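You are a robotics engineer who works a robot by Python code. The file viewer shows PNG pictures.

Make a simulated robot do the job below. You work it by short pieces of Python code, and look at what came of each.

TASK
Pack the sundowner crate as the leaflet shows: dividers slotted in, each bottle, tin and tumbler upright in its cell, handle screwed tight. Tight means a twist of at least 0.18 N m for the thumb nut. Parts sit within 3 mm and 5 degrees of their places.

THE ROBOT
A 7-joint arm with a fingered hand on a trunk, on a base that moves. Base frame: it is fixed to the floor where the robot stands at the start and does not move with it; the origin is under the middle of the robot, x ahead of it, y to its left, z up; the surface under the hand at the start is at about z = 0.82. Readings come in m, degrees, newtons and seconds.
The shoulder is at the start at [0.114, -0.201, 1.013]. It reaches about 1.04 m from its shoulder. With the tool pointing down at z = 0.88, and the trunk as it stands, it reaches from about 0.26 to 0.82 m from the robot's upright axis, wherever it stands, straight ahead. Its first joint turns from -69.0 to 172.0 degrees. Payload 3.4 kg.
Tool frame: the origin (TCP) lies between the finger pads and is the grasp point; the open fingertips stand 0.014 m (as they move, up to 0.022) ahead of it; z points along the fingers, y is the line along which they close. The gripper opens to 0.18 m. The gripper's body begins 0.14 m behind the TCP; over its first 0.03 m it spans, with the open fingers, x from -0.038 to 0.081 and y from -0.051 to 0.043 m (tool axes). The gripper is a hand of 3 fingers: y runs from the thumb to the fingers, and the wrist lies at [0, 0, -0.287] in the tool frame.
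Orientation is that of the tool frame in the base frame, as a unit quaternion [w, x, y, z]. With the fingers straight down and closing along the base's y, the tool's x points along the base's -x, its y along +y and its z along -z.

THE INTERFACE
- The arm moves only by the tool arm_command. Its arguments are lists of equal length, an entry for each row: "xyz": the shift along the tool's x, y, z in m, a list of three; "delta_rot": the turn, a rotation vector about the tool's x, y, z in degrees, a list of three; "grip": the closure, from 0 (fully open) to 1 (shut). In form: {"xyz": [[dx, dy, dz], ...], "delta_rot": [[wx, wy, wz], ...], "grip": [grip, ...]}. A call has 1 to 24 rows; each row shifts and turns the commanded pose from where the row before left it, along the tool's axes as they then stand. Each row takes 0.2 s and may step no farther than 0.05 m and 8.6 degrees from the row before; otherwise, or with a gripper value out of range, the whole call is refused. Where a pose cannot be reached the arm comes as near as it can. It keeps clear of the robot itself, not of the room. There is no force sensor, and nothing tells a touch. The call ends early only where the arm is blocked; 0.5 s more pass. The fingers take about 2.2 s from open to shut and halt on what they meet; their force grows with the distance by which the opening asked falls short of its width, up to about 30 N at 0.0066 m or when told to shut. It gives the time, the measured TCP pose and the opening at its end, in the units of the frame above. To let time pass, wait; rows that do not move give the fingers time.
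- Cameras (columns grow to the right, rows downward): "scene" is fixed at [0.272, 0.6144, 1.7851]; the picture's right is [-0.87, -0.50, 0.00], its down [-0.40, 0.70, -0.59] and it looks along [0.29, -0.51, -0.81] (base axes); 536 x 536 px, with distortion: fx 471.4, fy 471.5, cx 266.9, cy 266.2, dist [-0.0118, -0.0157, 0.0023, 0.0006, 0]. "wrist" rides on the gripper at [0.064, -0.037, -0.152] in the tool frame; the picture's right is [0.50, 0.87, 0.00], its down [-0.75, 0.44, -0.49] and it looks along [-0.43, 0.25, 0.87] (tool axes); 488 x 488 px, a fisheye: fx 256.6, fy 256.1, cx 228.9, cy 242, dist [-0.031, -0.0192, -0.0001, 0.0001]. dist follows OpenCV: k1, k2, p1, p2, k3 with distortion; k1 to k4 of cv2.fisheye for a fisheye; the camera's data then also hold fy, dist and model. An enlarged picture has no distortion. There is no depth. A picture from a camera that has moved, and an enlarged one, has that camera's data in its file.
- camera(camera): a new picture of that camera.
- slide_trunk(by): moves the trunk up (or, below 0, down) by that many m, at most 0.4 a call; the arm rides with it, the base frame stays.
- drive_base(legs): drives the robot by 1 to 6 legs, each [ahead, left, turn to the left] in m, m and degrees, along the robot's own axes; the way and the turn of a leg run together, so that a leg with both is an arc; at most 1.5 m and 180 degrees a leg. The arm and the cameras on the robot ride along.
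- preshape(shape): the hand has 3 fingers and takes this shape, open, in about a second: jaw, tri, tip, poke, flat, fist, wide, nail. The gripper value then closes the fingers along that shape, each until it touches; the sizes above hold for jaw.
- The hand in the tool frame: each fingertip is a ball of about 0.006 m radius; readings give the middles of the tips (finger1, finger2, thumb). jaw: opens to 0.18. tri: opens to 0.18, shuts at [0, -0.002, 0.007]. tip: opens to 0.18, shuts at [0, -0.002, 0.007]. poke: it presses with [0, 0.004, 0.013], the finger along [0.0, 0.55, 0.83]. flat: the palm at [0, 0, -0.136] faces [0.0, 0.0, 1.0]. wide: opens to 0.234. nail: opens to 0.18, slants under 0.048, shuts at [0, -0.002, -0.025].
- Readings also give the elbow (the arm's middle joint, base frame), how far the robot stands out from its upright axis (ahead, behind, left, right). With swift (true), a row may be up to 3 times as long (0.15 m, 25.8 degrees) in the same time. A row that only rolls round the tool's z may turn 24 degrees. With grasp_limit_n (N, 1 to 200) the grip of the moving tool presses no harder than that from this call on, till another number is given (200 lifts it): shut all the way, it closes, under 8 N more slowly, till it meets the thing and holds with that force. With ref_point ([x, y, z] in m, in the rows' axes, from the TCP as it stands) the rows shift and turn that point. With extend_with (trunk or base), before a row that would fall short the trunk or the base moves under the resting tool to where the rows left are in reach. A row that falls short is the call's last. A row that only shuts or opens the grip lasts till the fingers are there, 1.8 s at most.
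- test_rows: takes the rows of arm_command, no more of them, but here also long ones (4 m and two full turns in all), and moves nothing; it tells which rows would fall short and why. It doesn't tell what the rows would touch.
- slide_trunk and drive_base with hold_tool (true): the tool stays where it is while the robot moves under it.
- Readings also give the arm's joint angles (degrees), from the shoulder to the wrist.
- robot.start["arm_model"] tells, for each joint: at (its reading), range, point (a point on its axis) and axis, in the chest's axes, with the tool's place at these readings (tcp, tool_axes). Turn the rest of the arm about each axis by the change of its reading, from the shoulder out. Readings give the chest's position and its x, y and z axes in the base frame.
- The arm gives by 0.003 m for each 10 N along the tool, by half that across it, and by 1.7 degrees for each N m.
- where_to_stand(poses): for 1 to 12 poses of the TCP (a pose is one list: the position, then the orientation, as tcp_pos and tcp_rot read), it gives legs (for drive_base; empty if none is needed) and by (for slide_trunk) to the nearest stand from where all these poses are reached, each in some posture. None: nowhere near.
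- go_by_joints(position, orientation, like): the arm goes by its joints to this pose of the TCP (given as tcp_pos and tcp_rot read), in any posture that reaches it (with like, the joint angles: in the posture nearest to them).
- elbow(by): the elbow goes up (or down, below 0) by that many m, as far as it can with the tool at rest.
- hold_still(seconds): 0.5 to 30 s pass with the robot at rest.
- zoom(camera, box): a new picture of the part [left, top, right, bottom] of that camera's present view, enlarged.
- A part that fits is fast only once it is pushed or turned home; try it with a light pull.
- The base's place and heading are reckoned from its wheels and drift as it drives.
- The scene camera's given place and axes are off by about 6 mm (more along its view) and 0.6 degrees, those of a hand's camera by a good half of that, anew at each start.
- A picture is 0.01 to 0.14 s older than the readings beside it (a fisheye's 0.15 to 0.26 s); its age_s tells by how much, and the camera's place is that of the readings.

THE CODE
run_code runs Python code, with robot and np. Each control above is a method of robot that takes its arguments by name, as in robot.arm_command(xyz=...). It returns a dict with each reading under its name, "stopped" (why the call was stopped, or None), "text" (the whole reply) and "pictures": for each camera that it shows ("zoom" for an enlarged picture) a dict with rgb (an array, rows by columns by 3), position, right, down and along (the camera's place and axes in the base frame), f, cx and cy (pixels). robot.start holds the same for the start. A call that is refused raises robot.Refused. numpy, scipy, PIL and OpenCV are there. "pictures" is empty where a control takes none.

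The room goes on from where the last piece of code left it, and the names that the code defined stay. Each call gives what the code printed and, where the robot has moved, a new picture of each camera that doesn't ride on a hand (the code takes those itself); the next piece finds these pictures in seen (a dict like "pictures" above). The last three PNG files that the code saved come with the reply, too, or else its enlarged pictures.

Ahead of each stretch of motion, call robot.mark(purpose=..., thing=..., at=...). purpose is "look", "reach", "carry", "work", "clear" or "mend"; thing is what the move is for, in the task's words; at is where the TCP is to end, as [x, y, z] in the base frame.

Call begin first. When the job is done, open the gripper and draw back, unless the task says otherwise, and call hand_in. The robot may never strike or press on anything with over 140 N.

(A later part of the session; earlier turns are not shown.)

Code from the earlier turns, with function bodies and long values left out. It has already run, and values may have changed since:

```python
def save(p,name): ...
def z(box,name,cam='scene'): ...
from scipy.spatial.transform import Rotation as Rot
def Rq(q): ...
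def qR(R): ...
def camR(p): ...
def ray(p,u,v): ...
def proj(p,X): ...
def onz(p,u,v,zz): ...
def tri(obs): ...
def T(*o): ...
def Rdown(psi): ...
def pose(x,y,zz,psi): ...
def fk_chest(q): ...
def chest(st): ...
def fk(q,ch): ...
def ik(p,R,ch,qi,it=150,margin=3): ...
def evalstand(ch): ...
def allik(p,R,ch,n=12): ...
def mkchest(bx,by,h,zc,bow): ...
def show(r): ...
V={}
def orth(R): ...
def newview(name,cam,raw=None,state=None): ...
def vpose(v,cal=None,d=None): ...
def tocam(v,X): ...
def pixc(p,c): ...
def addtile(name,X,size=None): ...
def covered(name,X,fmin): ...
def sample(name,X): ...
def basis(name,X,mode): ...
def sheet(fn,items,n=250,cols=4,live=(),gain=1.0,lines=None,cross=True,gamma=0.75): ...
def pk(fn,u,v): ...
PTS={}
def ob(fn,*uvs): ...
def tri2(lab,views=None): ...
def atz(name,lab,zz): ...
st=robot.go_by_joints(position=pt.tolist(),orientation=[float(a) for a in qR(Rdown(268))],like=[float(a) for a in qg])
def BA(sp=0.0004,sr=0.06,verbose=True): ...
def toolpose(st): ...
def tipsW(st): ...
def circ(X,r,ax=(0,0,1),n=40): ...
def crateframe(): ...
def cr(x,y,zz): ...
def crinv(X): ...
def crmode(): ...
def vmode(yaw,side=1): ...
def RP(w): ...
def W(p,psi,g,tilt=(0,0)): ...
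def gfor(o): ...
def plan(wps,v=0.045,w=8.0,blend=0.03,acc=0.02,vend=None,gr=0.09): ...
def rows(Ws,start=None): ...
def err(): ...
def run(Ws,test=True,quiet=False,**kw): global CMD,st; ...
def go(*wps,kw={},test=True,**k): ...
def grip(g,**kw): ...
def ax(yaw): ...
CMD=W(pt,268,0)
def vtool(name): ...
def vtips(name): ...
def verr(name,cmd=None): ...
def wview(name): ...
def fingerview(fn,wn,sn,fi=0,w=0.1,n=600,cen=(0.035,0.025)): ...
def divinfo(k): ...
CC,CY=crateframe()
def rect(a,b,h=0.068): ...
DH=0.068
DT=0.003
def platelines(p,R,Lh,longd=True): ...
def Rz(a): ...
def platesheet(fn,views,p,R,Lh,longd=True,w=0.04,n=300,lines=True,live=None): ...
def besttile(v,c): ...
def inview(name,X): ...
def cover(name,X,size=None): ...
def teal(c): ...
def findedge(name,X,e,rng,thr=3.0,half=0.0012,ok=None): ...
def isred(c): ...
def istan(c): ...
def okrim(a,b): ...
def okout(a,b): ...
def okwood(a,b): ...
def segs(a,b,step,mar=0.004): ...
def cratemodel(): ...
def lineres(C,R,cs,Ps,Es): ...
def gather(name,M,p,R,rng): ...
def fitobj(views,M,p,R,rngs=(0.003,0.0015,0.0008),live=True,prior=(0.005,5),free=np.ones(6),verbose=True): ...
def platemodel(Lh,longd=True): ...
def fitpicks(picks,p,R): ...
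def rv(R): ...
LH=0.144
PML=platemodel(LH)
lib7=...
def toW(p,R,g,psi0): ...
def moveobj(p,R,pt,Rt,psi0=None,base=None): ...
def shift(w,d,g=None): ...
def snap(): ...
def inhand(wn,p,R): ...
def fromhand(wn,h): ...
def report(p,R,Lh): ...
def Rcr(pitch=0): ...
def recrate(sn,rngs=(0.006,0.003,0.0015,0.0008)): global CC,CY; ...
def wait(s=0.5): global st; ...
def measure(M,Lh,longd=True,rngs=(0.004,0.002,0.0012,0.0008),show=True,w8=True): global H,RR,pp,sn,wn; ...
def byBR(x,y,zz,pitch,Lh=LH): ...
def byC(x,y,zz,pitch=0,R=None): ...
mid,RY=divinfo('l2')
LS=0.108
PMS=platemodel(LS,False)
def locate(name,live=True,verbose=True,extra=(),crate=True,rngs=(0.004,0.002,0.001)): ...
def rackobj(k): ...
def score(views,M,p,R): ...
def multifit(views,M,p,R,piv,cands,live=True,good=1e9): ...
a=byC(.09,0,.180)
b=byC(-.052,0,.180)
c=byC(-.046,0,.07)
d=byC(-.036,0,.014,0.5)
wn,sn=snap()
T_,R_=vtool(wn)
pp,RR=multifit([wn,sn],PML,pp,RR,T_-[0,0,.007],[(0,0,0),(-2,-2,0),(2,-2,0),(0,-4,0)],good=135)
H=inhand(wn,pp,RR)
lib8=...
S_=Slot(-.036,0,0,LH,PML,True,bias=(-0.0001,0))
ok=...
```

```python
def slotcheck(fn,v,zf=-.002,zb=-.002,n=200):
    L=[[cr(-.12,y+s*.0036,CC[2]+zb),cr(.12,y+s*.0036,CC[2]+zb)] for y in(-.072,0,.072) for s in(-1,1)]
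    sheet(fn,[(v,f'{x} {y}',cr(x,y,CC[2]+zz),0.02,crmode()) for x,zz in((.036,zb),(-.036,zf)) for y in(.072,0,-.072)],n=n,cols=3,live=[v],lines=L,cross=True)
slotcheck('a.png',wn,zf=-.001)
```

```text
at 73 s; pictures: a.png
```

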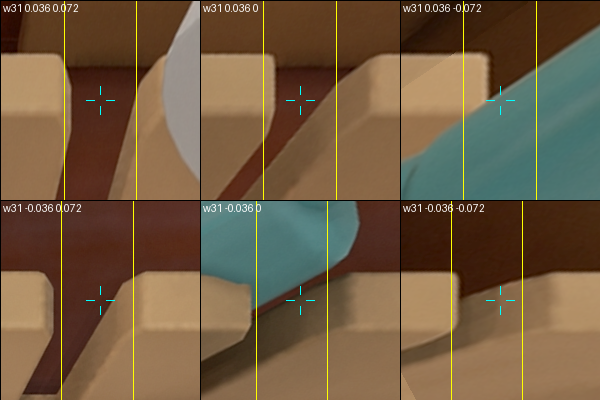

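```python
p1,R1=fitobj([wn,sn],PML,cr(.036,0,CC[2]-.001),Rcr(),rngs=(0.002,0.001,0.0008));report(p1,R1,LH);report(pp,RR,LH)
L=[[cr(-.12,y+s*.0036,CC[2]),cr(.12,y+s*.0036,CC[2])] for y in(-.072,0,.072) for s in(-1,1)]
sheet('a.png',[(v,f'{x} {y}',cr(x,y,CC[2]),0.02,crmode()) for v in (wn,sn) for x,y in((.036,.072),(.036,0),(.036,-.142),(-.036,.072),(-.036,.142),(.107,0))],n=170,cols=6,live=[wn,sn],lines=L)
```

```text
fit {'w31': (71, 0.14), 'S31': (32, 0.23)} sd [0.1  0.11 0.13 0.07 0.09 0.04]
BL [ 34.4 143.3 -67.8] BR [  35.8 -144.7  -68.8] TL [ 35.7 143.1   0.2] TR [  37.1 -144.9   -0.8] 
BL [-36.5 143.3 -68.6] BR [ -36.4 -144.7  -69.1] TL [-36.  143.2  -0.6] TR [ -36.  -144.8   -1.1]
at 73 s; pictures: a.png
```

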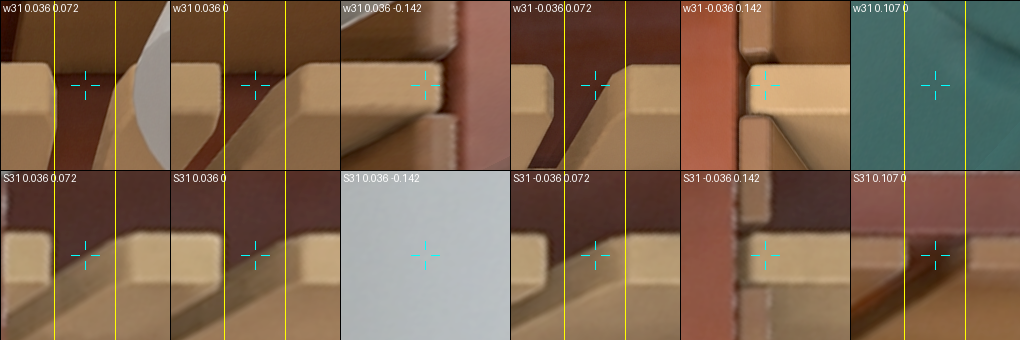

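```python
ex,ey=ax(CY)
run([shift(CMD,-0.0007*ey)],test=False,quiet=True)
robot.mark(purpose='clear',thing='second long divider',at=(CMD[:3]+[0,0,.05]).tolist())
grip(gfor(0.028))
def reach_short(k,tilt,rest,via=None):
    global wn,sn,mid,RY,ex,ey
    mid,RY=divinfo(k);ex,ey=ax(RY);tl=tilt*ey[:2]
    g=mid+0.0004*ey+(0.0055+0.007*np.sin(np.radians(tilt)))*ex;g[2]=0.8925
    robot.mark(purpose='reach',thing='short divider',at=g.tolist())
    w=W(g+[0,0,.027],270+RY,gfor(.028),tl)
    go(*(via or [shift(CMD,[0,0,.07])]),shift(w,[-.02,0,.05]),w,blend=0.03)
    wait();wn,sn=snap();locate(wn,extra=[rackobj(j) for j in rest],crate=False)
    T_,R_=vtool(wn);tp=vtips(wn)-mid;print('rel',((T_-mid)@ey).round(4),'x',(tp@ex).round(4),'z',tp[:,2].round(4))
    L=platelines(*rackobj(k)[1:],LS,False)
    sheet('a.png',[(v,k,PTS[k+e],0.03,'view') for v in (sn,wn) for e in 'LR'],n=200,live=[sn,wn],cross=False,lines=L)
    return (T_-mid)@ey,tp@ex,tp[:,2]
o=reach_short('s3',11,['s3','s2','s1'])
recrate(sn)
L=[[cr(-.12,y+s*.0036,CC[2]),cr(.12,y+s*.0036,CC[2])] for y in(-.072,0,.072) for s in(-1,1)]
sheet('b.png',[(sn,f'{x} {y}',cr(x,y,CC[2]),0.02,crmode()) for x in (.036,-.036) for y in(.072,0,-.072)],n=170,cols=6,live=[sn],lines=L)
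```

```text
t 75.4 rows 1 tcp [0.4862, 0.0576, 0.8949] err [ 0.6  1.4 -0.4] [-0.13  0.18  0.1 ] open 0.0273 q [49.6, 64.8, -75.4, 122.6, -123.6, 87.9, -89.2]
tips [[0.017, 0.0097, 0.0068], [-0.0166, 0.0094, 0.0066], [-0.0004, -0.0217, 0.0065]]
t 78.0 rows 10 tcp [0.7487, 0.0175, 0.9196] err [0.5 0.  0.1] [-0.04  0.21 -0.15] open 0.0273 q [61.9, 55.0, -68.9, 57.1, -96.2, 88.5, -147.5]
w32 n 203 med 0.14 d [-0.   -0.43 -0.2   1.09 -0.64  1.24] err [-0.87  0.46 -1.39] [-0.13  0.53 -0.16]
rel 0.0008 x [ 0.0141  0.0143 -0.0165] z [0.0146 0.0139 0.0197]
crate moved [-0.   -0.19 -0.  ] -0.091
at 78 s; pictures: scene, a.png, b.png
```

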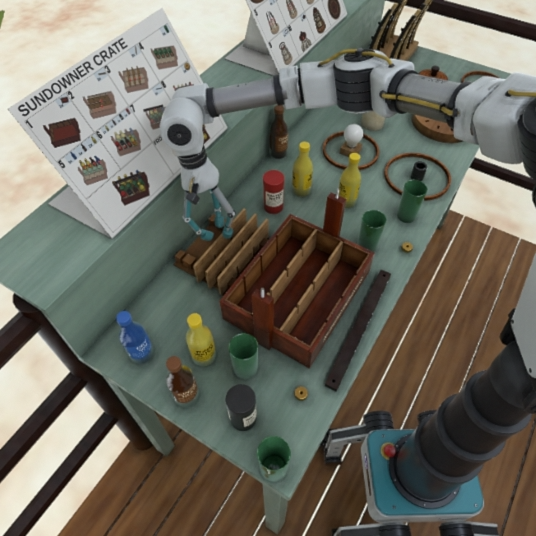

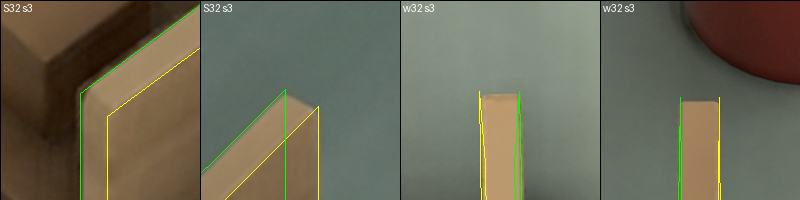

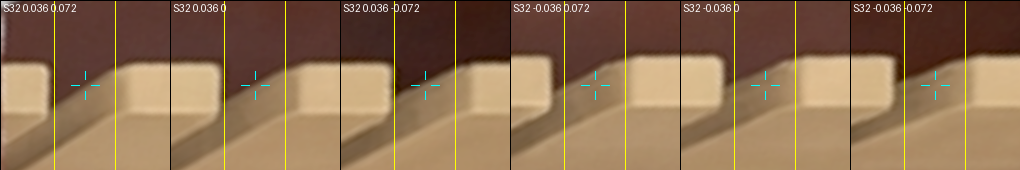

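```python
def grab_short(k,o,rest):
    global wn,sn,pp,RR,H
    y,x,zz=o;dx=-((x[0]+x[1])/2*2+x[2]-0.007)/3
    dx=float(np.clip(dx,-.002,.002));dz=-0.011-((zz[0]+zz[1])/2+zz[2])/2
    w=shift(CMD,dx*ex-(y-0.0004)*ey+[0,0,dz]);print(dx,dz)
    run(list(plan([w],v=0.012,acc=0.006))+[w,shift(w,0,1.0)],test=False,grasp_limit_n=25);print(st['fingertips'])
    wn,sn=snap();locate(wn,extra=[rackobj(j) for j in rest],crate=False,live=False,verbose=False)
    H=inhand(wn,*rackobj(k)[1:]);pp,RR=rackobj(k)[1:]
def longs(): return [(PML,cr(.036,-.0005,CC[2]),Rcr()),(PML,cr(-.036,.0003,CC[2]),Rcr())]
def carry_short(S):
    global wn,sn,pp,RR,H
    t=S.cmd(0,22,0,at=0);t[3]=t[3] if t[3]<270 else t[3]-360
    robot.mark(purpose='carry',thing='short divider',at=(t[:3]-[0,0,.09]).tolist())
    a=shift(CMD,[0,0,.105]);b=(a+t)/2;b[:3]=cr(.135,S.y*0.5,a[2]+.005);b[3]=t[3]+12;c=shift(t,[0,0,.012])
    go(a,b,c,t,v=0.035,acc=0.008,blend=[.02,.04,.01])
    S.meas(multi=True);print(H[0],rv(Rdown(270)@H[1]));S.show()
grab_short('s3',o,['s2','s1'])
S_=Slot(0,.072,-90,LS,PMS,False)
carry_short(S_)
```

```text
-0.001631153704111566 -0.027999959554212184
t 81.1 rows 7 tcp [0.7478, 0.0184, 0.8899] err [ 1.3  1.2 -1.6] [ 0.1  -0.12 -0.24] open 0.0042 q [59.9, 53.5, -69.3, 54.6, -96.5, 85.7, -148.6]
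[[0.0045, 0.0033, 0.0068], [-0.0033, 0.0058, 0.007], [-0.0005, -0.0085, 0.0074]]
t 85.6 rows 20 tcp [0.5183, 0.1025, 0.9868] err [-2.5 -1.3  1.1] [0.03 0.29 0.02] open 0.0052 q [51.5, 75.1, -64.4, 120.4, -101.5, 73.9, -13.2]
w34 score 64 low [-0.8 -6.3 29. ] high [-3.8 -6.4 23.2] rot [-1.54  0.72  0.79] crate [ 0.  -0.1]
[-0.0013 -0.0075 -0.0078] [ -1.32 -10.3    0.84]
at 86 s; pictures: scene, a.png
```

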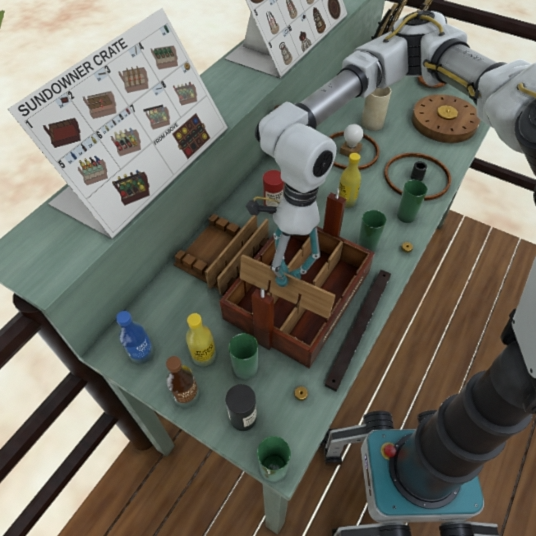

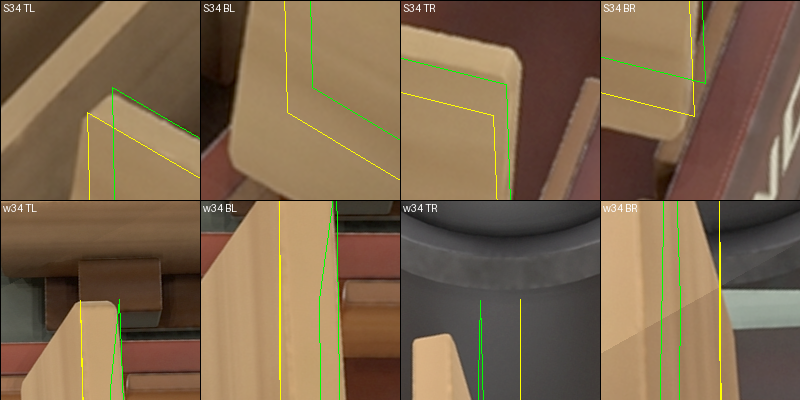

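```python
pp,RR=fitpicks([('a.png',86,112,[-DT,LS,0]),('a.png',108,92,[DT,LS,0]),('a.png',228,170,[-DT,LS,-DH]),('a.png',519,47,[DT,-LS,0]),('a.png',682,143,[-DT,-LS,-DH]),('a.png',76,301,[-DT,LS,0]),('a.png',114,301,[DT,LS,0]),('a.png',412,338,[DT,-LS,0]),('a.png',452,333,[-DT,-LS,0])],pp,RR)
pp,RR=fitobj([wn,sn],PMS,pp,RR);H=inhand(wn,pp,RR);print(score([wn,sn],PMS,pp,RR),S_.ends(),H[0],rv(Rdown(270)@H[1]))
S_.show()
T_,R_=vtool(wn);sheet('b.png',[(sn,'hand',T_+[0,0,.02],0.26,'view')],n=500,live=[sn],cross=False)
```

```text
picks rms 0.27
fit {'w34': (75, 0.13), 'S34': (76, 0.38)} sd [0.11 0.06 0.12 0.09 0.1  0.03]
113 [array([  -3.3119, -112.6484,   24.0558]), array([-17.5187, 102.8838,  24.1501])] [-0.0007 -0.0017 -0.0054] [-0.46  1.08  3.93]
at 86 s; pictures: a.png, b.png
```

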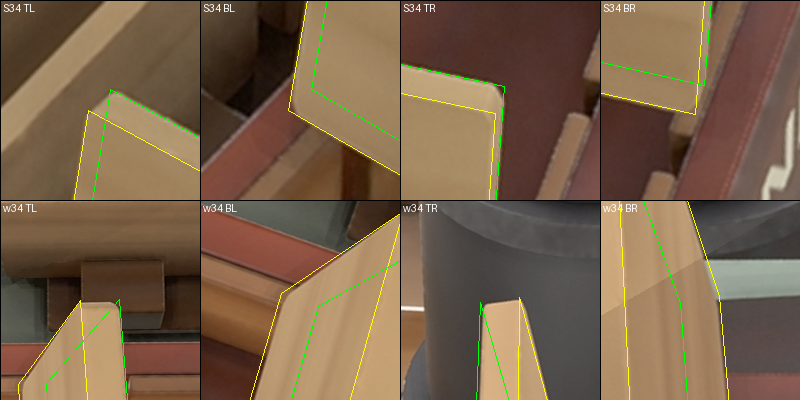

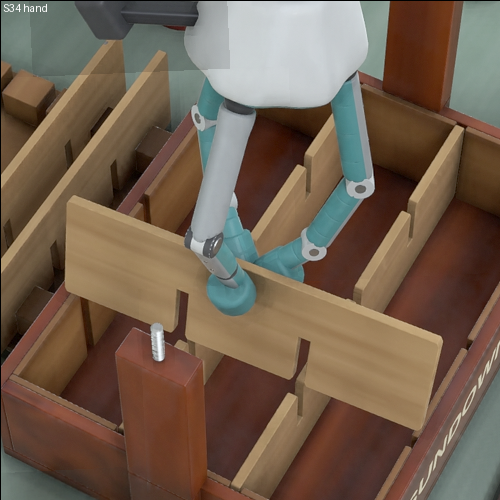

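```python
t=S_.cmd(0,6,1.5);print(t-CMD)
go(t,v=0.01,w=3,acc=0.005)
S_.sc=0;S_.meas();print(H[0],rv(Rdown(270)@H[1]));S_.show()
T_,R_=vtool(wn);print(crinv(T_+R_@[0,-.069,-.0715]))
sheet('b.png',[(v,'post',cr(0,.14,1.02),0.08,'view') for v in (wn,sn)],n=300,live=[wn,sn],cross=False)
```

```text
[  0.0024   0.0026  -0.0133  -3.715  -12.2632  -1.2865   0.    ]
t 88.0 rows 6 tcp [0.5232, 0.1068, 0.9731] err [0.1 0.4 0.7] [-0.1   0.25  0.17] open 0.0052 q [55.5, 63.8, -67.5, 117.3, -109.5, 89.8, -2.5]
w35 score 141 low [-1.2  0.6  5.9] high [-2.8  0.5 12.4] rot [1.73 0.12 0.44] crate [-0.1  0.1]
[-0.001  -0.0017 -0.0055] [-0.27  1.35  3.96]
[0.0014 0.1423 1.0409]
at 88 s; pictures: scene, a.png, b.png
```

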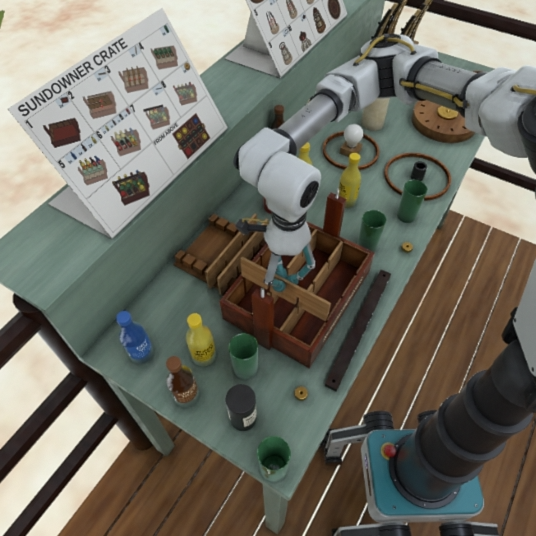

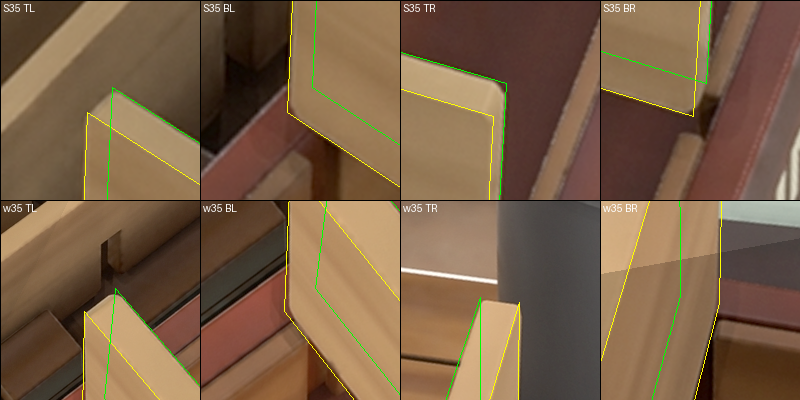

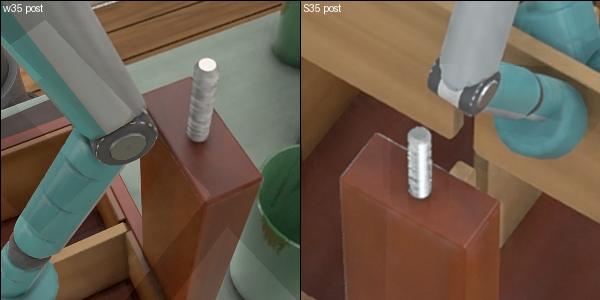

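```python
ok=S_.hover(1.5);print(ok)
if ok:ok=S_.enter1(1.5);print(ok)
if ok:ok=S_.enter2();print(ok)
S_.show();T_,R_=vtool(wn);print(crinv(T_+R_@[0,-.069,-.0715]))
```

```text
w36 score 135 low [ 0.3 -0.2  2. ] high [ 0.6 -0.3  8. ] rot [ 1.57  0.16 -0.08] crate [ 0. -0.]
True
w37 score 136 low [-1.1  0.5 -3. ] high [-0.9  0.4  3. ] rot [ 1.59  0.18 -0.07] crate [-0.  0.]
True
w38 score 136 low [ -0.    0.6 -11.5] high [ 0.1  0.5 -4.7] rot [ 1.81  0.36 -0.03] crate [-0. -0.]
True
[0.002  0.1409 1.0229]
at 93 s; pictures: scene, a.png
```

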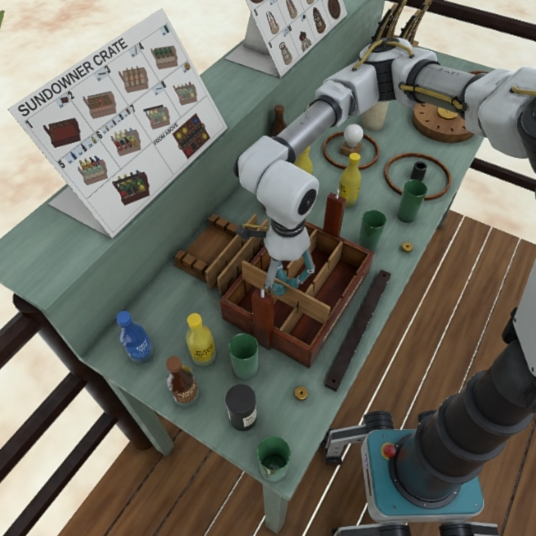

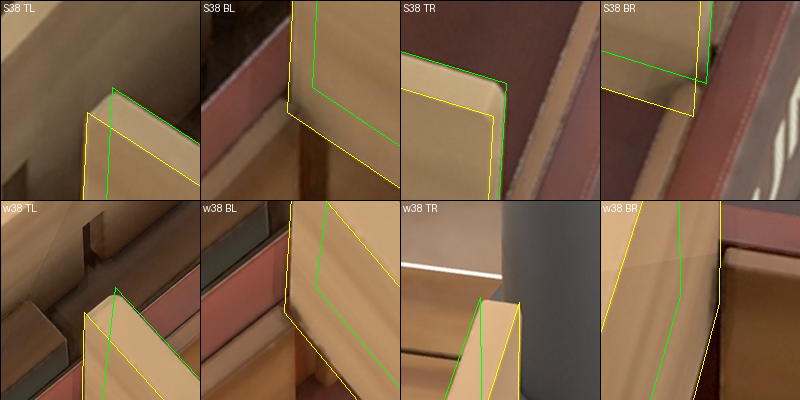

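```python
go(S_.cmd(0,-16,0,at=0),S_.cmd(0,-42,0,at=0),v=0.008,acc=0.004,blend=0.004)
S_.meas();print(H[0],rv(Rdown(270)@H[1]));S_.show()
```

```text
t 94.9 rows 6 tcp [0.5234, 0.1061, 0.9226] err [-0.2  1.3  0.8] [-0.11 -0.03  0.05] open 0.0053 q [51.6, 62.0, -69.4, 112.5, -112.0, 85.9, -4.3]
w39 score 114 low [ -0.6  -0.5 -41.8] high [  0.1  -0.5 -39.6] rot [ 0.57 -0.01 -0.16] crate [0.  0.1]
[-0.0008 -0.0015 -0.0054] [0.41 2.02 3.83]
at 95 s; pictures: scene, a.png
```

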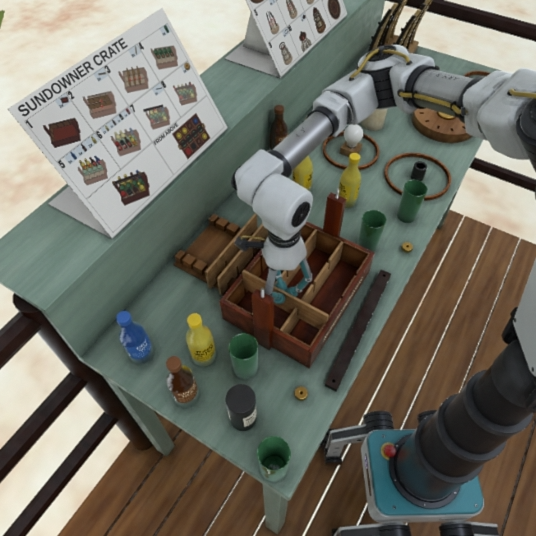

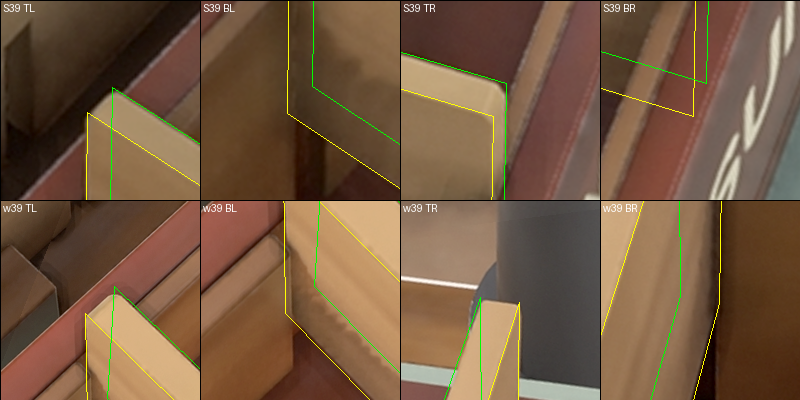

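```python
go(S_.cmd(0,-69.3,0,at=0),v=0.010,acc=0.005)
robot.mark(purpose='clear',thing='short divider',at=(CMD[:3]+[0,0,.05]).tolist())
grip(gfor(0.018))
a=shift(CMD,[0,-.001,.035]);b=shift(CMD,[.06,-.04,.10]);b[3]+=20
o=reach_short('s2',0,['s2','s1'],via=[a,b])
recrate(sn)
L=platelines(cr(0,.072,CC[2]),Rz(CY-90),LS,False)
sheet('b.png',[(sn,'in',cr(x,.072,CC[2]),0.03,'view') for x in (.105,.036,-.036,-.105)],n=200,live=[sn],cross=False,lines=L)
```

```text
t 96.8 rows 5 tcp [0.5247, 0.1066, 0.8932] err [-0.   2.1 -0. ] [ 0.13  0.3  -0.25] open 0.0054 q [49.5, 61.0, -70.3, 109.3, -113.2, 82.9, -6.0]
t 98.1 rows 1 tcp [0.5249, 0.1067, 0.8927] err [ 0.2  2.2 -0.5] [ 0.13  0.3  -0.36] open 0.0183 q [49.5, 60.9, -70.3, 109.2, -113.2, 82.9, -6.0]
tips [[0.0144, 0.0078, 0.0067], [-0.0141, 0.0079, 0.0088], [-0.0005, -0.0161, 0.0064]]
t 101.7 rows 16 tcp [0.7123, 0.0234, 0.9202] err [-0.5  3.6  0.7] [0.17 0.32 0.06] open 0.0259 q [56.2, 64.1, -67.7, 80.2, -102.7, 79.1, -132.9]
w40 n 126 med 0.14 d [-0.24  0.01  0.05 -1.44 -1.29  0.85] err [-0.87  3.25 -0.63] [0.03 0.03 0.11]
rel 0.0036 x [ 0.0142  0.0144 -0.0151] z [0.0166 0.0164 0.0168]
crate moved [ 0.05 -0.17 -0.  ] -0.087
at 102 s; pictures: scene, a.png, b.png
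```

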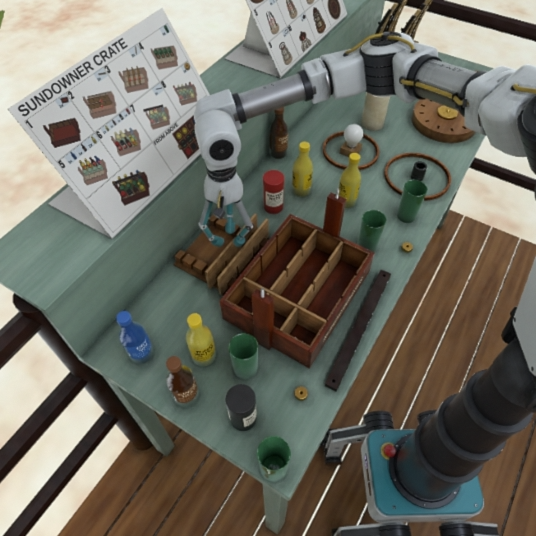

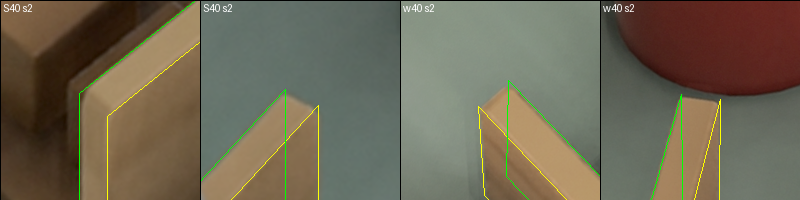

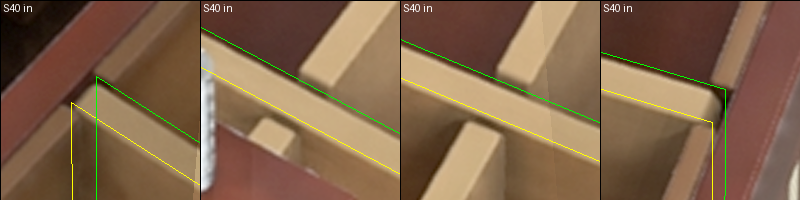

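```python
def grab_short(k,o,rest):
    global wn,sn,pp,RR,H
    y,x,zz=o;dx=-((x[0]+x[1])/2*2+x[2]-0.007)/3
    dx=float(np.clip(dx,-.0015,.002));dz=-0.011-((zz[0]+zz[1])/2+zz[2])/2
    w=shift(CMD,dx*ex-(y-0.0004)*ey+[0,0,dz],gfor(.022));print(dx,dz)
    run(list(plan([w],v=0.012,acc=0.006))+[w,shift(w,0,1.0)],test=False,grasp_limit_n=25);print(st['fingertips'])
    wn,sn=snap();locate(wn,extra=[rackobj(j) for j in rest+[k]],crate=False,live=False,verbose=False)
    H=inhand(wn,*rackobj(k)[1:]);tp=np.array(st['fingertips']);yaw=np.degrees(np.arctan2(tp[1,1]-tp[0,1],tp[0,0]-tp[1,0]))
    H=(np.array([H[0][0],-0.0015,H[0][2]]),Rdown(270).T@Rot.from_rotvec(np.radians([0,1.5,1.5])).as_matrix());pp,RR=fromhand(wn,H)
def carry_short(S):
    global wn,sn,pp,RR,H
    t=S.cmd(0,14,1.0,at=0);t[3]=t[3] if t[3]<270 else t[3]-360
    robot.mark(purpose='carry',thing='short divider',at=(t[:3]-[0,0,.08]).tolist())
    a=shift(CMD,[0,0,.105]);b=(a+t)/2;b[:3]=cr(.11,S.y*0.5,a[2]+.005);b[3]=t[3]+12;c=shift(t,[0,0,.015])
    go(a,b,c,t,v=0.035,acc=0.008,blend=[.02,.04,.01])
    wait();wn,sn=snap();recrate(sn);locate(wn);pp,RR=fromhand(wn,H)
    pp,RR=multifit([wn,sn],PMS,pp,RR,vtool(wn)[0]-[0,0,.007],[(0,0,0),(0,0,2.5),(0,0,-2.5),(2,0,1),(-2,0,1),(0,0,5),(0,0,-5)],good=120)
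    H=inhand(wn,pp,RR);print(S.ends(),H[0],rv(Rdown(270)@H[1]));S.show()
grab_short('s2',o,['s1'])
S_=Slot(0,0,-90,LS,PMS,False)
carry_short(S_)
```

```text
-0.0015 -0.02763621165450796
t 104.8 rows 7 tcp [0.7115, 0.018, 0.8907] err [ 0.4  1.3 -1.2] [0.17 0.32 0.06] open 0.005 q [56.9, 64.0, -72.3, 78.8, -101.7, 75.1, -133.2]
[[0.0053, 0.0038, 0.006], [-0.0031, 0.0042, 0.0056], [-0.0001, -0.0084, 0.0073]]
t 109.3 rows 20 tcp [0.512, 0.037, 0.9789] err [0.2 1.2 0.8] [-0.05  0.33  0.15] open 0.0056 q [53.5, 76.1, -67.2, 121.8, -105.0, 84.9, -10.3]
crate moved [-0.03  0.03 -0.  ] 0.034
w42 n 109 med 0.09 d [ 0.04  0.02  0.03 -2.48  0.86  2.09] err [-1.51  2.55 -1.73] [ 0.09  0.21 -0.  ]
best 136 (0, 0, 0)
fit {'w42': (74, 0.12), 'S42': (75, 0.22)} sd [0.1  0.07 0.12 0.08 0.09 0.04]
[array([  -3.006 , -111.7928,   13.883 ]), array([ -2.0444, 104.1821,  17.0333])] [ 0.0013 -0.0014 -0.0062] [0.21 1.6  1.4 ]
at 110 s; pictures: scene, a.png
```

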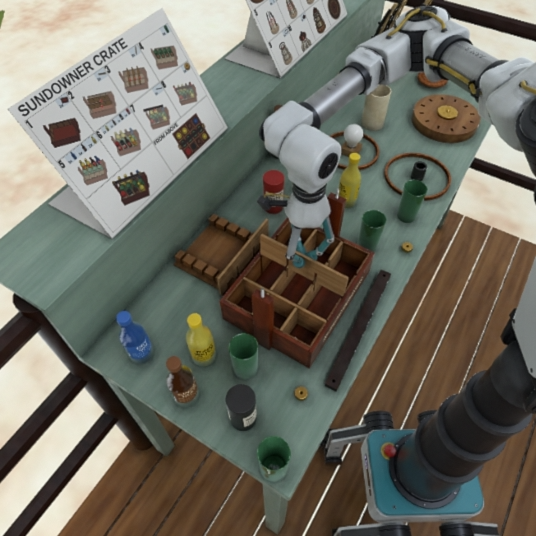

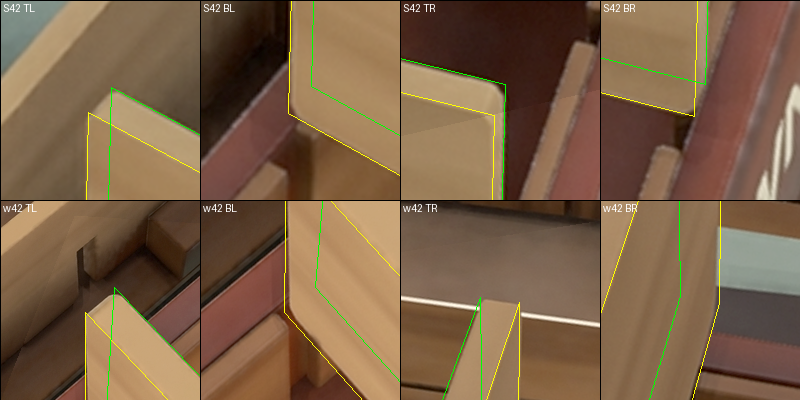

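```python
def insert_short(S):
    ok=S.hover(1.5);print(ok)
    if ok:ok=S.enter1(1.5);print(ok)
    if ok:ok=S.enter2();print(ok)
    if ok:
        go(S.cmd(0,-16,0,at=0),S.cmd(0,-42,0,at=0),v=0.008,acc=0.004,blend=0.004);S.meas()
    S.show()
insert_short(S_)
```

```text
w43 score 136 low [-0.8  0.2  3.2] high [-0.1  0.1  8.8] rot [ 1.49  0.15 -0.2 ] crate [-0. -0.]
w44 score 136 low [ 1.5 -0.3  1.5] high [ 0.3 -0.4  8. ] rot [ 1.72 -0.28  0.31] crate [0. 0.]
w45 score 120 low [-1.6 -0.6  3.6] high [-0.8 -0.6  8.1] rot [ 1.18  0.12 -0.21] crate [ 0. -0.]
w46 score 136 low [1.6 0.5 1.2] high [0.4 0.4 8.5] rot [1.92 0.09 0.32] crate [0. 0.]
False
at 114 s; pictures: scene, a.png
```

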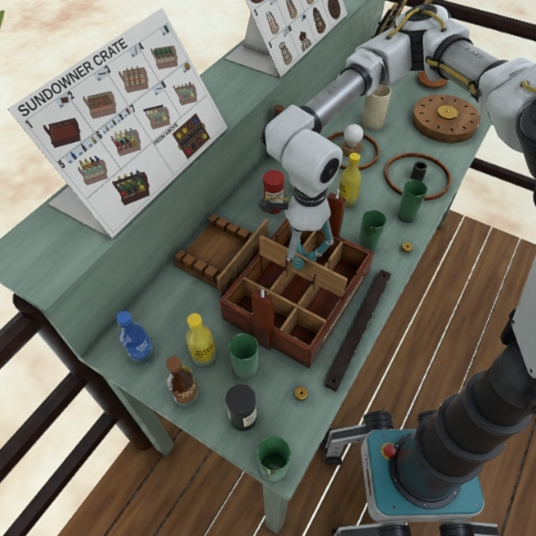

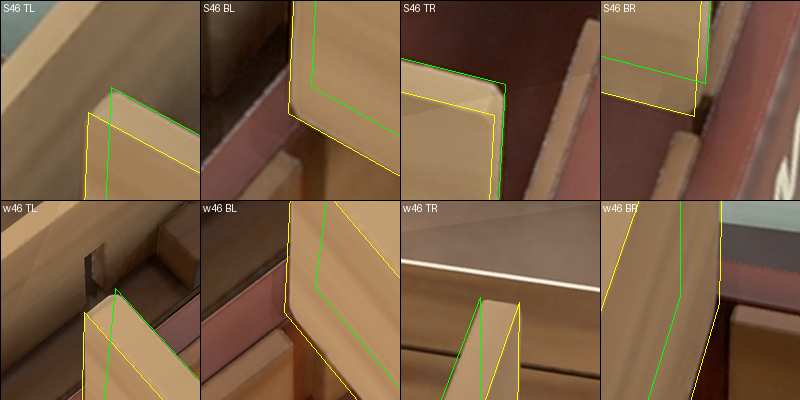

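```python
LAST=np.zeros(6)
_run=run
def run(Ws,**k):
    global LAST
    Ws=np.array(Ws);seq=np.r_[CMD[None],Ws];d=np.diff(seq,axis=0)[:,:6]
    for j in range(6):
        nz=np.where(np.abs(d[:,j])>(2e-5 if j<3 else 0.01))[0]
        if len(nz):LAST[j]=np.sign(d[nz[-1],j])
    return _run(Ws,**k)
BK=np.array([.0009,.0009,0,0.27,0.2,0.2])
def damp(t):
    t=t.copy();c=(t-CMD)[:6]
    for j in range(6):
        if c[j]*LAST[j]<0:
            c[j]=np.sign(c[j])*max(abs(c[j])-BK[j],0.25*abs(c[j])) if abs(c[j])>0.45*BK[j] else 0
    t[:6]=CMD[:6]+c;return t
def _hover(s,pitch,maxit=3):
    for i in range(maxit):
        t=damp(s.cmd(0,2.3,pitch))
        if i==0:go(t,v=0.008,w=1.5,acc=0.005,test=False,kw=dict(quiet=True))
        else:run([t],test=False,quiet=True)
        lo,hi=s.meas()
        if abs(lo[0])<1.0 and abs(hi[0])<1.3 and -1.0<-s.low*lo[1]<2 and lo[2]>0.3:return True
    return False
def _enter1(s,pitch):
    a=damp(s.cmd(-s.low*0.2,s.lo[2],pitch));b=shift(a,[0,0,-(s.lo[2]+3.5)/1000])
    run([a,(2*a+b)/3,(a+2*b)/3,b],test=False,quiet=True);lo,hi=s.meas();return lo[2]<-2
def _enter2(s,maxit=3):
    pitch=np.degrees((s.hi[2]-s.lo[2])/2000/s.Lh)
    for i in range(maxit):
        if s.hi[2]<-1.5:return True
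        if abs(s.hi[0])<1.2 and -s.low*s.hi[1]<1.3:break
        run([damp(s.cmd(s.low*0.4,s.lo[2],pitch))],test=False,quiet=True);s.meas()
    a=damp(s.cmd(s.low*0.4,s.lo[2],pitch));b=shift(a,[0,0,-(s.hi[2]+4)/1000])
    run([a,a,(2*a+b)/3,(a+2*b)/3,b],test=False,quiet=True);lo,hi=s.meas();return hi[2]<-2
Slot.hover=_hover;Slot.enter1=_enter1;Slot.enter2=_enter2
LAST=np.sign((V['w46']['cmd']-V['w45']['cmd'])[:6]);print(LAST)
insert_short(S_)
```

```text
[ 1. -1. -1.  1. -1. -1.]
w47 score 135 low [1.  0.3 2.3] high [-0.2  0.2  7.7] rot [ 1.44 -0.18  0.32] crate [-0.  0.]
w48 score 122 low [0.  0.  2.8] high [ 0.8 -0.   7.4] rot [ 1.23 -0.2  -0.21] crate [0. 0.]
True
w49 score 137 low [ 0.  -0.8 -4.1] high [ 0.6 -0.9  2.2] rot [ 1.69  0.13 -0.16] crate [-0. -0.]
True
w50 score 133 low [ -0.9  -0.1 -10.2] high [-1.1 -0.2 -4.1] rot [ 1.63 -0.01  0.04] crate [0. 0.]
True
t 121.8 rows 7 tcp [0.5161, 0.034, 0.9207] err [-1.4  1.5  0.6] [ 0.04  0.14 -0.22] open 0.0057 q [51.7, 74.4, -73.1, 117.1, -108.7, 78.3, -11.7]
w51 score 108 low [ -0.1  -0.6 -42.9] high [  0.3  -0.6 -43.7] rot [-0.2   0.21 -0.12] crate [ 0. -0.]
at 122 s; pictures: scene, a.png
```

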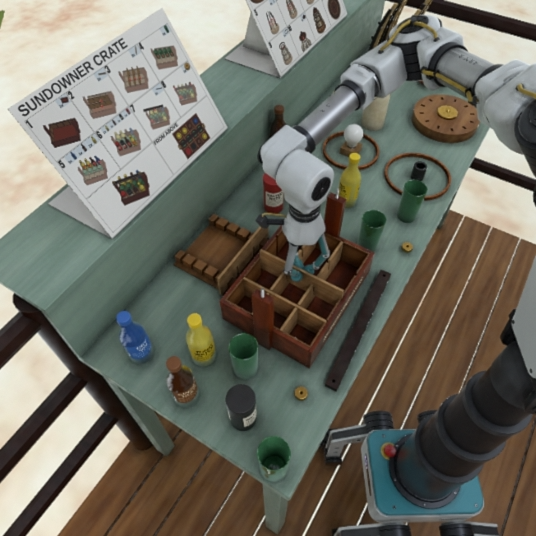

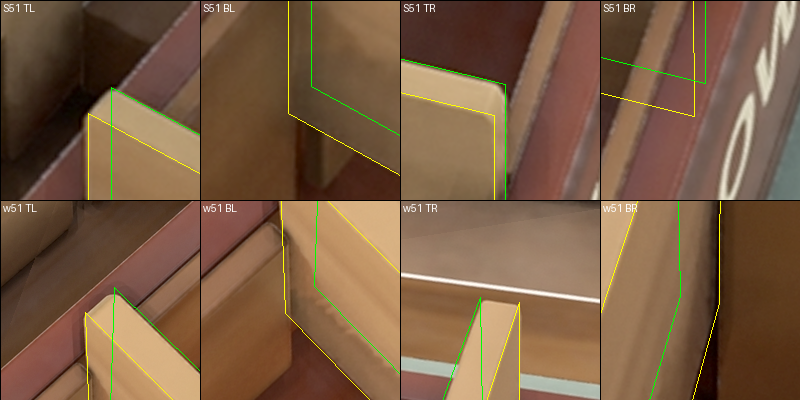

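```python
go(S_.cmd(0,-69.3,0,at=0),v=0.010,acc=0.005)
robot.mark(purpose='clear',thing='short divider',at=(CMD[:3]+[0,0,.05]).tolist())
grip(gfor(0.024))
a=shift(CMD,[0,0,.04]);b=shift(CMD,[.06,-.005,.09]);b[3]+=35
o=reach_short('s1',0,['s1'],via=[a,b])
recrate(sn)
L=platelines(cr(0,0,CC[2]),Rz(CY-90),LS,False)
sheet('b.png',[(sn,'in',cr(x,0,CC[2]),0.03,'view') for x in (.105,.036,-.036,-.105)],n=200,live=[sn],cross=False,lines=L)
```

```text
t 123.8 rows 5 tcp [0.5168, 0.0348, 0.8958] err [-1.1  2.   1.7] [-0.09  0.11 -0.22] open 0.0056 q [49.9, 72.6, -74.1, 115.1, -111.2, 76.6, -11.4]
t 125.0 rows 1 tcp [0.5161, 0.0348, 0.895] err [-1.8  2.   0.9] [ 0.03  0.1  -0.1 ] open 0.025 q [49.9, 72.6, -74.1, 115.1, -111.2, 76.5, -11.4]
tips [[0.0161, 0.0087, 0.0068], [-0.0157, 0.0106, 0.0063], [0.0002, -0.0182, 0.0072]]
t 128.5 rows 15 tcp [0.6785, 0.0236, 0.9203] err [-0.3  1.5  0.8] [ 0.01  0.16 -0.  ] open 0.0271 q [57.1, 67.3, -71.0, 87.9, -102.2, 77.9, -127.3]
w52 n 75 med 0.12 d [-0.11  0.    0.05 -1.23 -1.43 -0.41] err [-1.35  2.12  0.37] [ 0.03 -0.09 -0.13]
rel 0.0024 x [ 0.0141  0.0141 -0.0169] z [0.0176 0.0179 0.0175]
crate moved [ 0.07  0.04 -0.  ] 0.017
at 129 s; pictures: scene, a.png, b.png
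```

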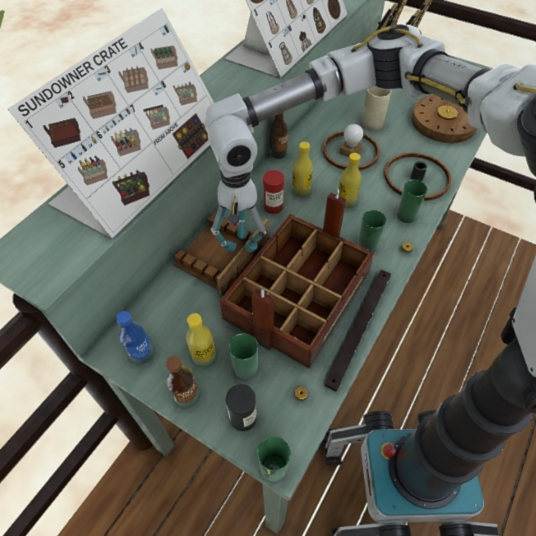

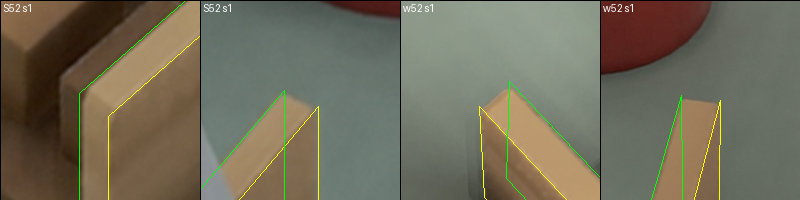

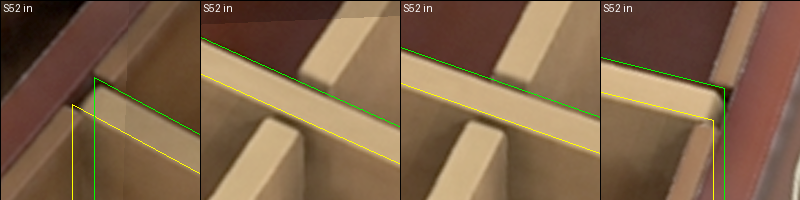

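```python
grab_short('s1',o,[])
S_=Slot(0,-.072,-90,LS,PMS,False)
carry_short(S_)
```

```text
-0.0014217031481855802 -0.02861714802731412
t 131.5 rows 7 tcp [0.6761, 0.0222, 0.8914] err [-1.1  2.   0.5] [-0.08  0.08 -0.16] open 0.004 q [54.7, 66.4, -71.8, 86.3, -103.3, 74.6, -127.5]
[[0.0055, 0.0043, 0.0058], [-0.0047, 0.0038, 0.0073], [-0.0003, -0.0094, 0.0072]]
t 136.0 rows 20 tcp [0.5081, -0.0347, 0.9774] err [0.3 0.7 0.2] [ 0.23  0.38 -0.09] open 0.0056 q [49.6, 87.0, -67.3, 123.7, -103.9, 79.5, -17.2]
crate moved [-0.07 -0.01 -0.  ] -0.019
w54 n 97 med 0.1 d [ 0.01 -0.49 -0.21 -1.62 -0.42  2.8 ] err [-2.05  2.17 -2.39] [ 0.25  0.33 -0.13]
best 129 (0, 0, 0)
fit {'w54': (74, 0.1), 'S54': (76, 0.11)} sd [0.09 0.07 0.13 0.07 0.08 0.03]
[array([  -2.702 , -112.5918,   12.6673]), array([  0.2292, 103.3404,  17.2188])] [-0.0007 -0.0017 -0.0073] [0.34 1.63 0.6 ]
at 137 s; pictures: scene, a.png
```

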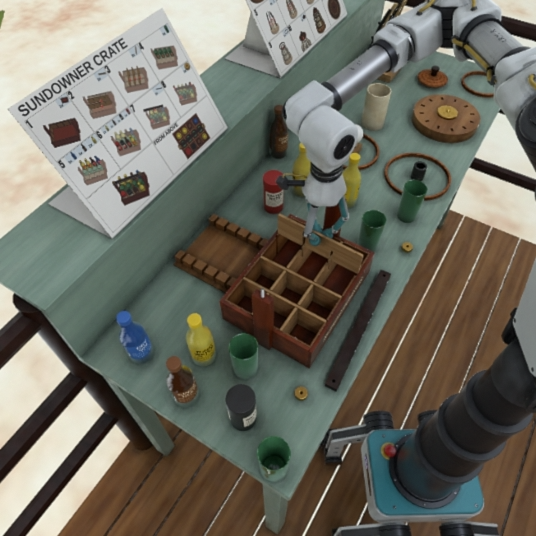

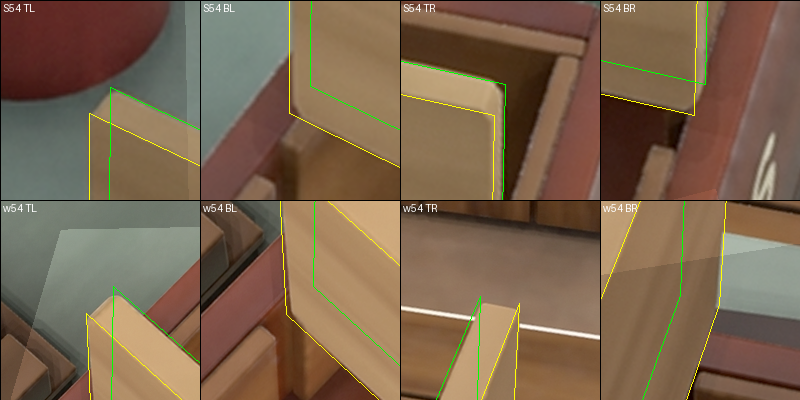

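```python
insert_short(S_)
```

```text
w55 score 134 low [-0.3 -2.1  3.3] high [ 0.7 -2.1  8. ] rot [ 1.25 -0.23 -0.26] crate [-0.  0.]
w56 score 128 low [-0.3  0.9  1.3] high [-1.7  0.7  8.3] rot [1.86 0.1  0.38] crate [-0. -0.]
w57 score 141 low [1.1 0.7 1.8] high [0.1 0.6 8.6] rot [1.8  0.17 0.25] crate [-0. -0.]
False
at 141 s; pictures: scene, a.png
```

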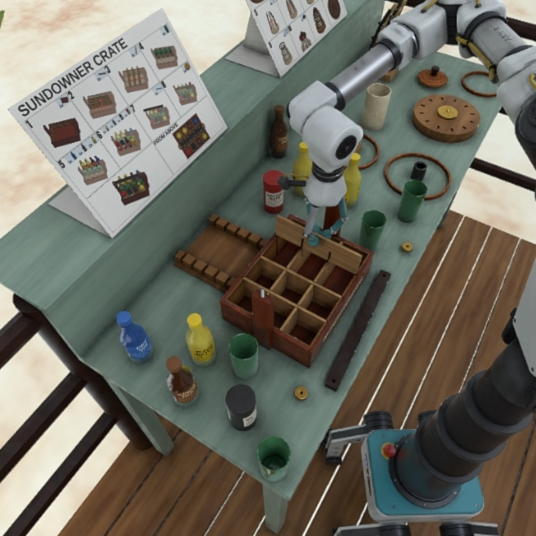

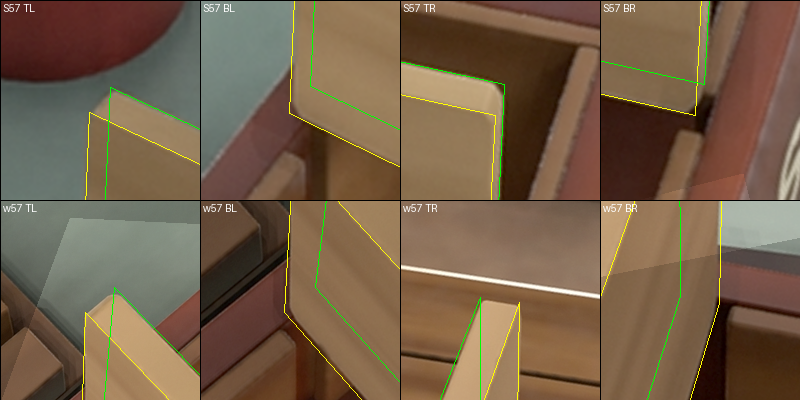

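```python
ok=S_.enter1(1.6);print(ok)
if ok:ok=S_.enter2();print(ok)
if ok:
    go(S_.cmd(0,-16,0,at=0),S_.cmd(0,-42,0,at=0),v=0.008,acc=0.004,blend=0.004);S_.meas()
S_.show()
```

```text
w58 score 138 low [-0.7  1.1 -3.8] high [0.3 1.1 2.6] rot [ 1.71  0.2  -0.27] crate [0. 0.]
True
w59 score 140 low [ -0.7  -0.7 -10.1] high [-0.7 -0.8 -3.4] rot [ 1.79 -0.05  0.01] crate [-0. -0.]
True
t 146.8 rows 7 tcp [0.5123, -0.0384, 0.9223] err [-1.2  2.   2.7] [-0.16 -0.1  -0.13] open 0.0056 q [44.8, 84.9, -70.2, 118.6, -106.9, 72.1, -19.8]
w60 score 106 low [ -0.9  -1.2 -41.2] high [  0.3  -1.2 -40.6] rot [ 0.14  0.21 -0.33] crate [0. 0.]
at 147 s; pictures: scene, a.png
```

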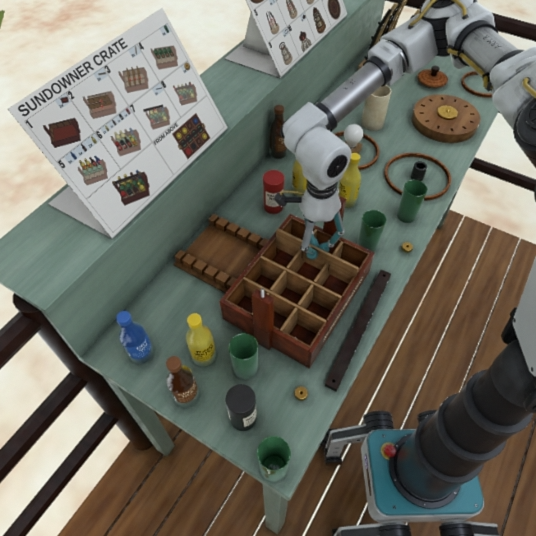

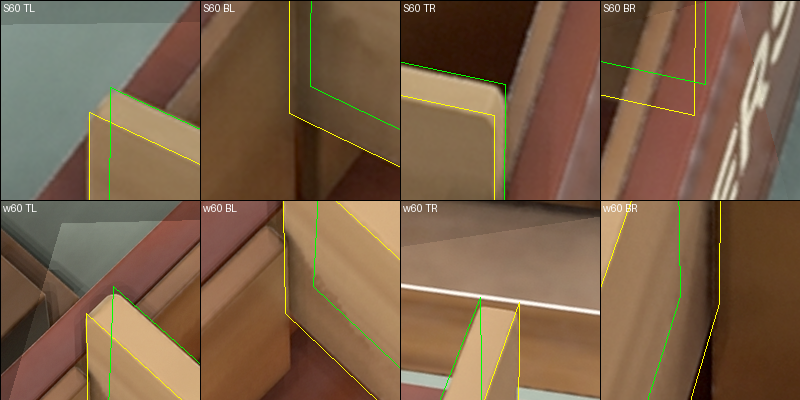

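```python
go(S_.cmd(0,-69.3,0,at=0),v=0.010,acc=0.005)
robot.mark(purpose='clear',thing='short divider',at=(CMD[:3]+[0,0,.05]).tolist())
grip(gfor(0.024))
wn,sn=snap();recrate(sn);locate(wn)
guess=dict(tum1=[.424,-.181,.935],tum2=[.368,-.325,.935],tum3=[.533,.263,.935],tum4=[.385,.413,.935],black=[.484,.357,.935],red=[.699,-.184,.935],brownL=[.613,.376,.985])
PTS.update({k:np.array(v) for k,v in guess.items()})
sheet('a.png',[(v,k,PTS[k],0.09,'top') for v in [sn,'w1'] for k in guess],n=180,cols=7,live=[sn])
```

```text
t 148.6 rows 5 tcp [0.5126, -0.0392, 0.8943] err [-2.3  1.3  3.1] [ 0.05 -0.02 -0.  ] open 0.0057 q [42.8, 83.0, -71.5, 116.1, -109.0, 69.5, -20.2]
t 150.0 rows 1 tcp [0.5119, -0.0383, 0.8918] err [-3.   2.2  0.6] [ 0.05 -0.02 -0.  ] open 0.0234 q [42.7, 82.9, -71.5, 116.0, -109.1, 69.4, -20.3]
tips [[0.0154, 0.0088, 0.0074], [-0.016, 0.0103, 0.0071], [0.0001, -0.0195, 0.0072]]
crate moved [ 0.   -0.07 -0.  ] -0.005
w61 n 69 med 0.03 d [ 0.02 -0.02 -0.04 -2.98  1.1   2.1 ] err [-4.86  3.7  -0.49] [0.16 0.01 0.09]
at 150 s; pictures: scene, a.png
```

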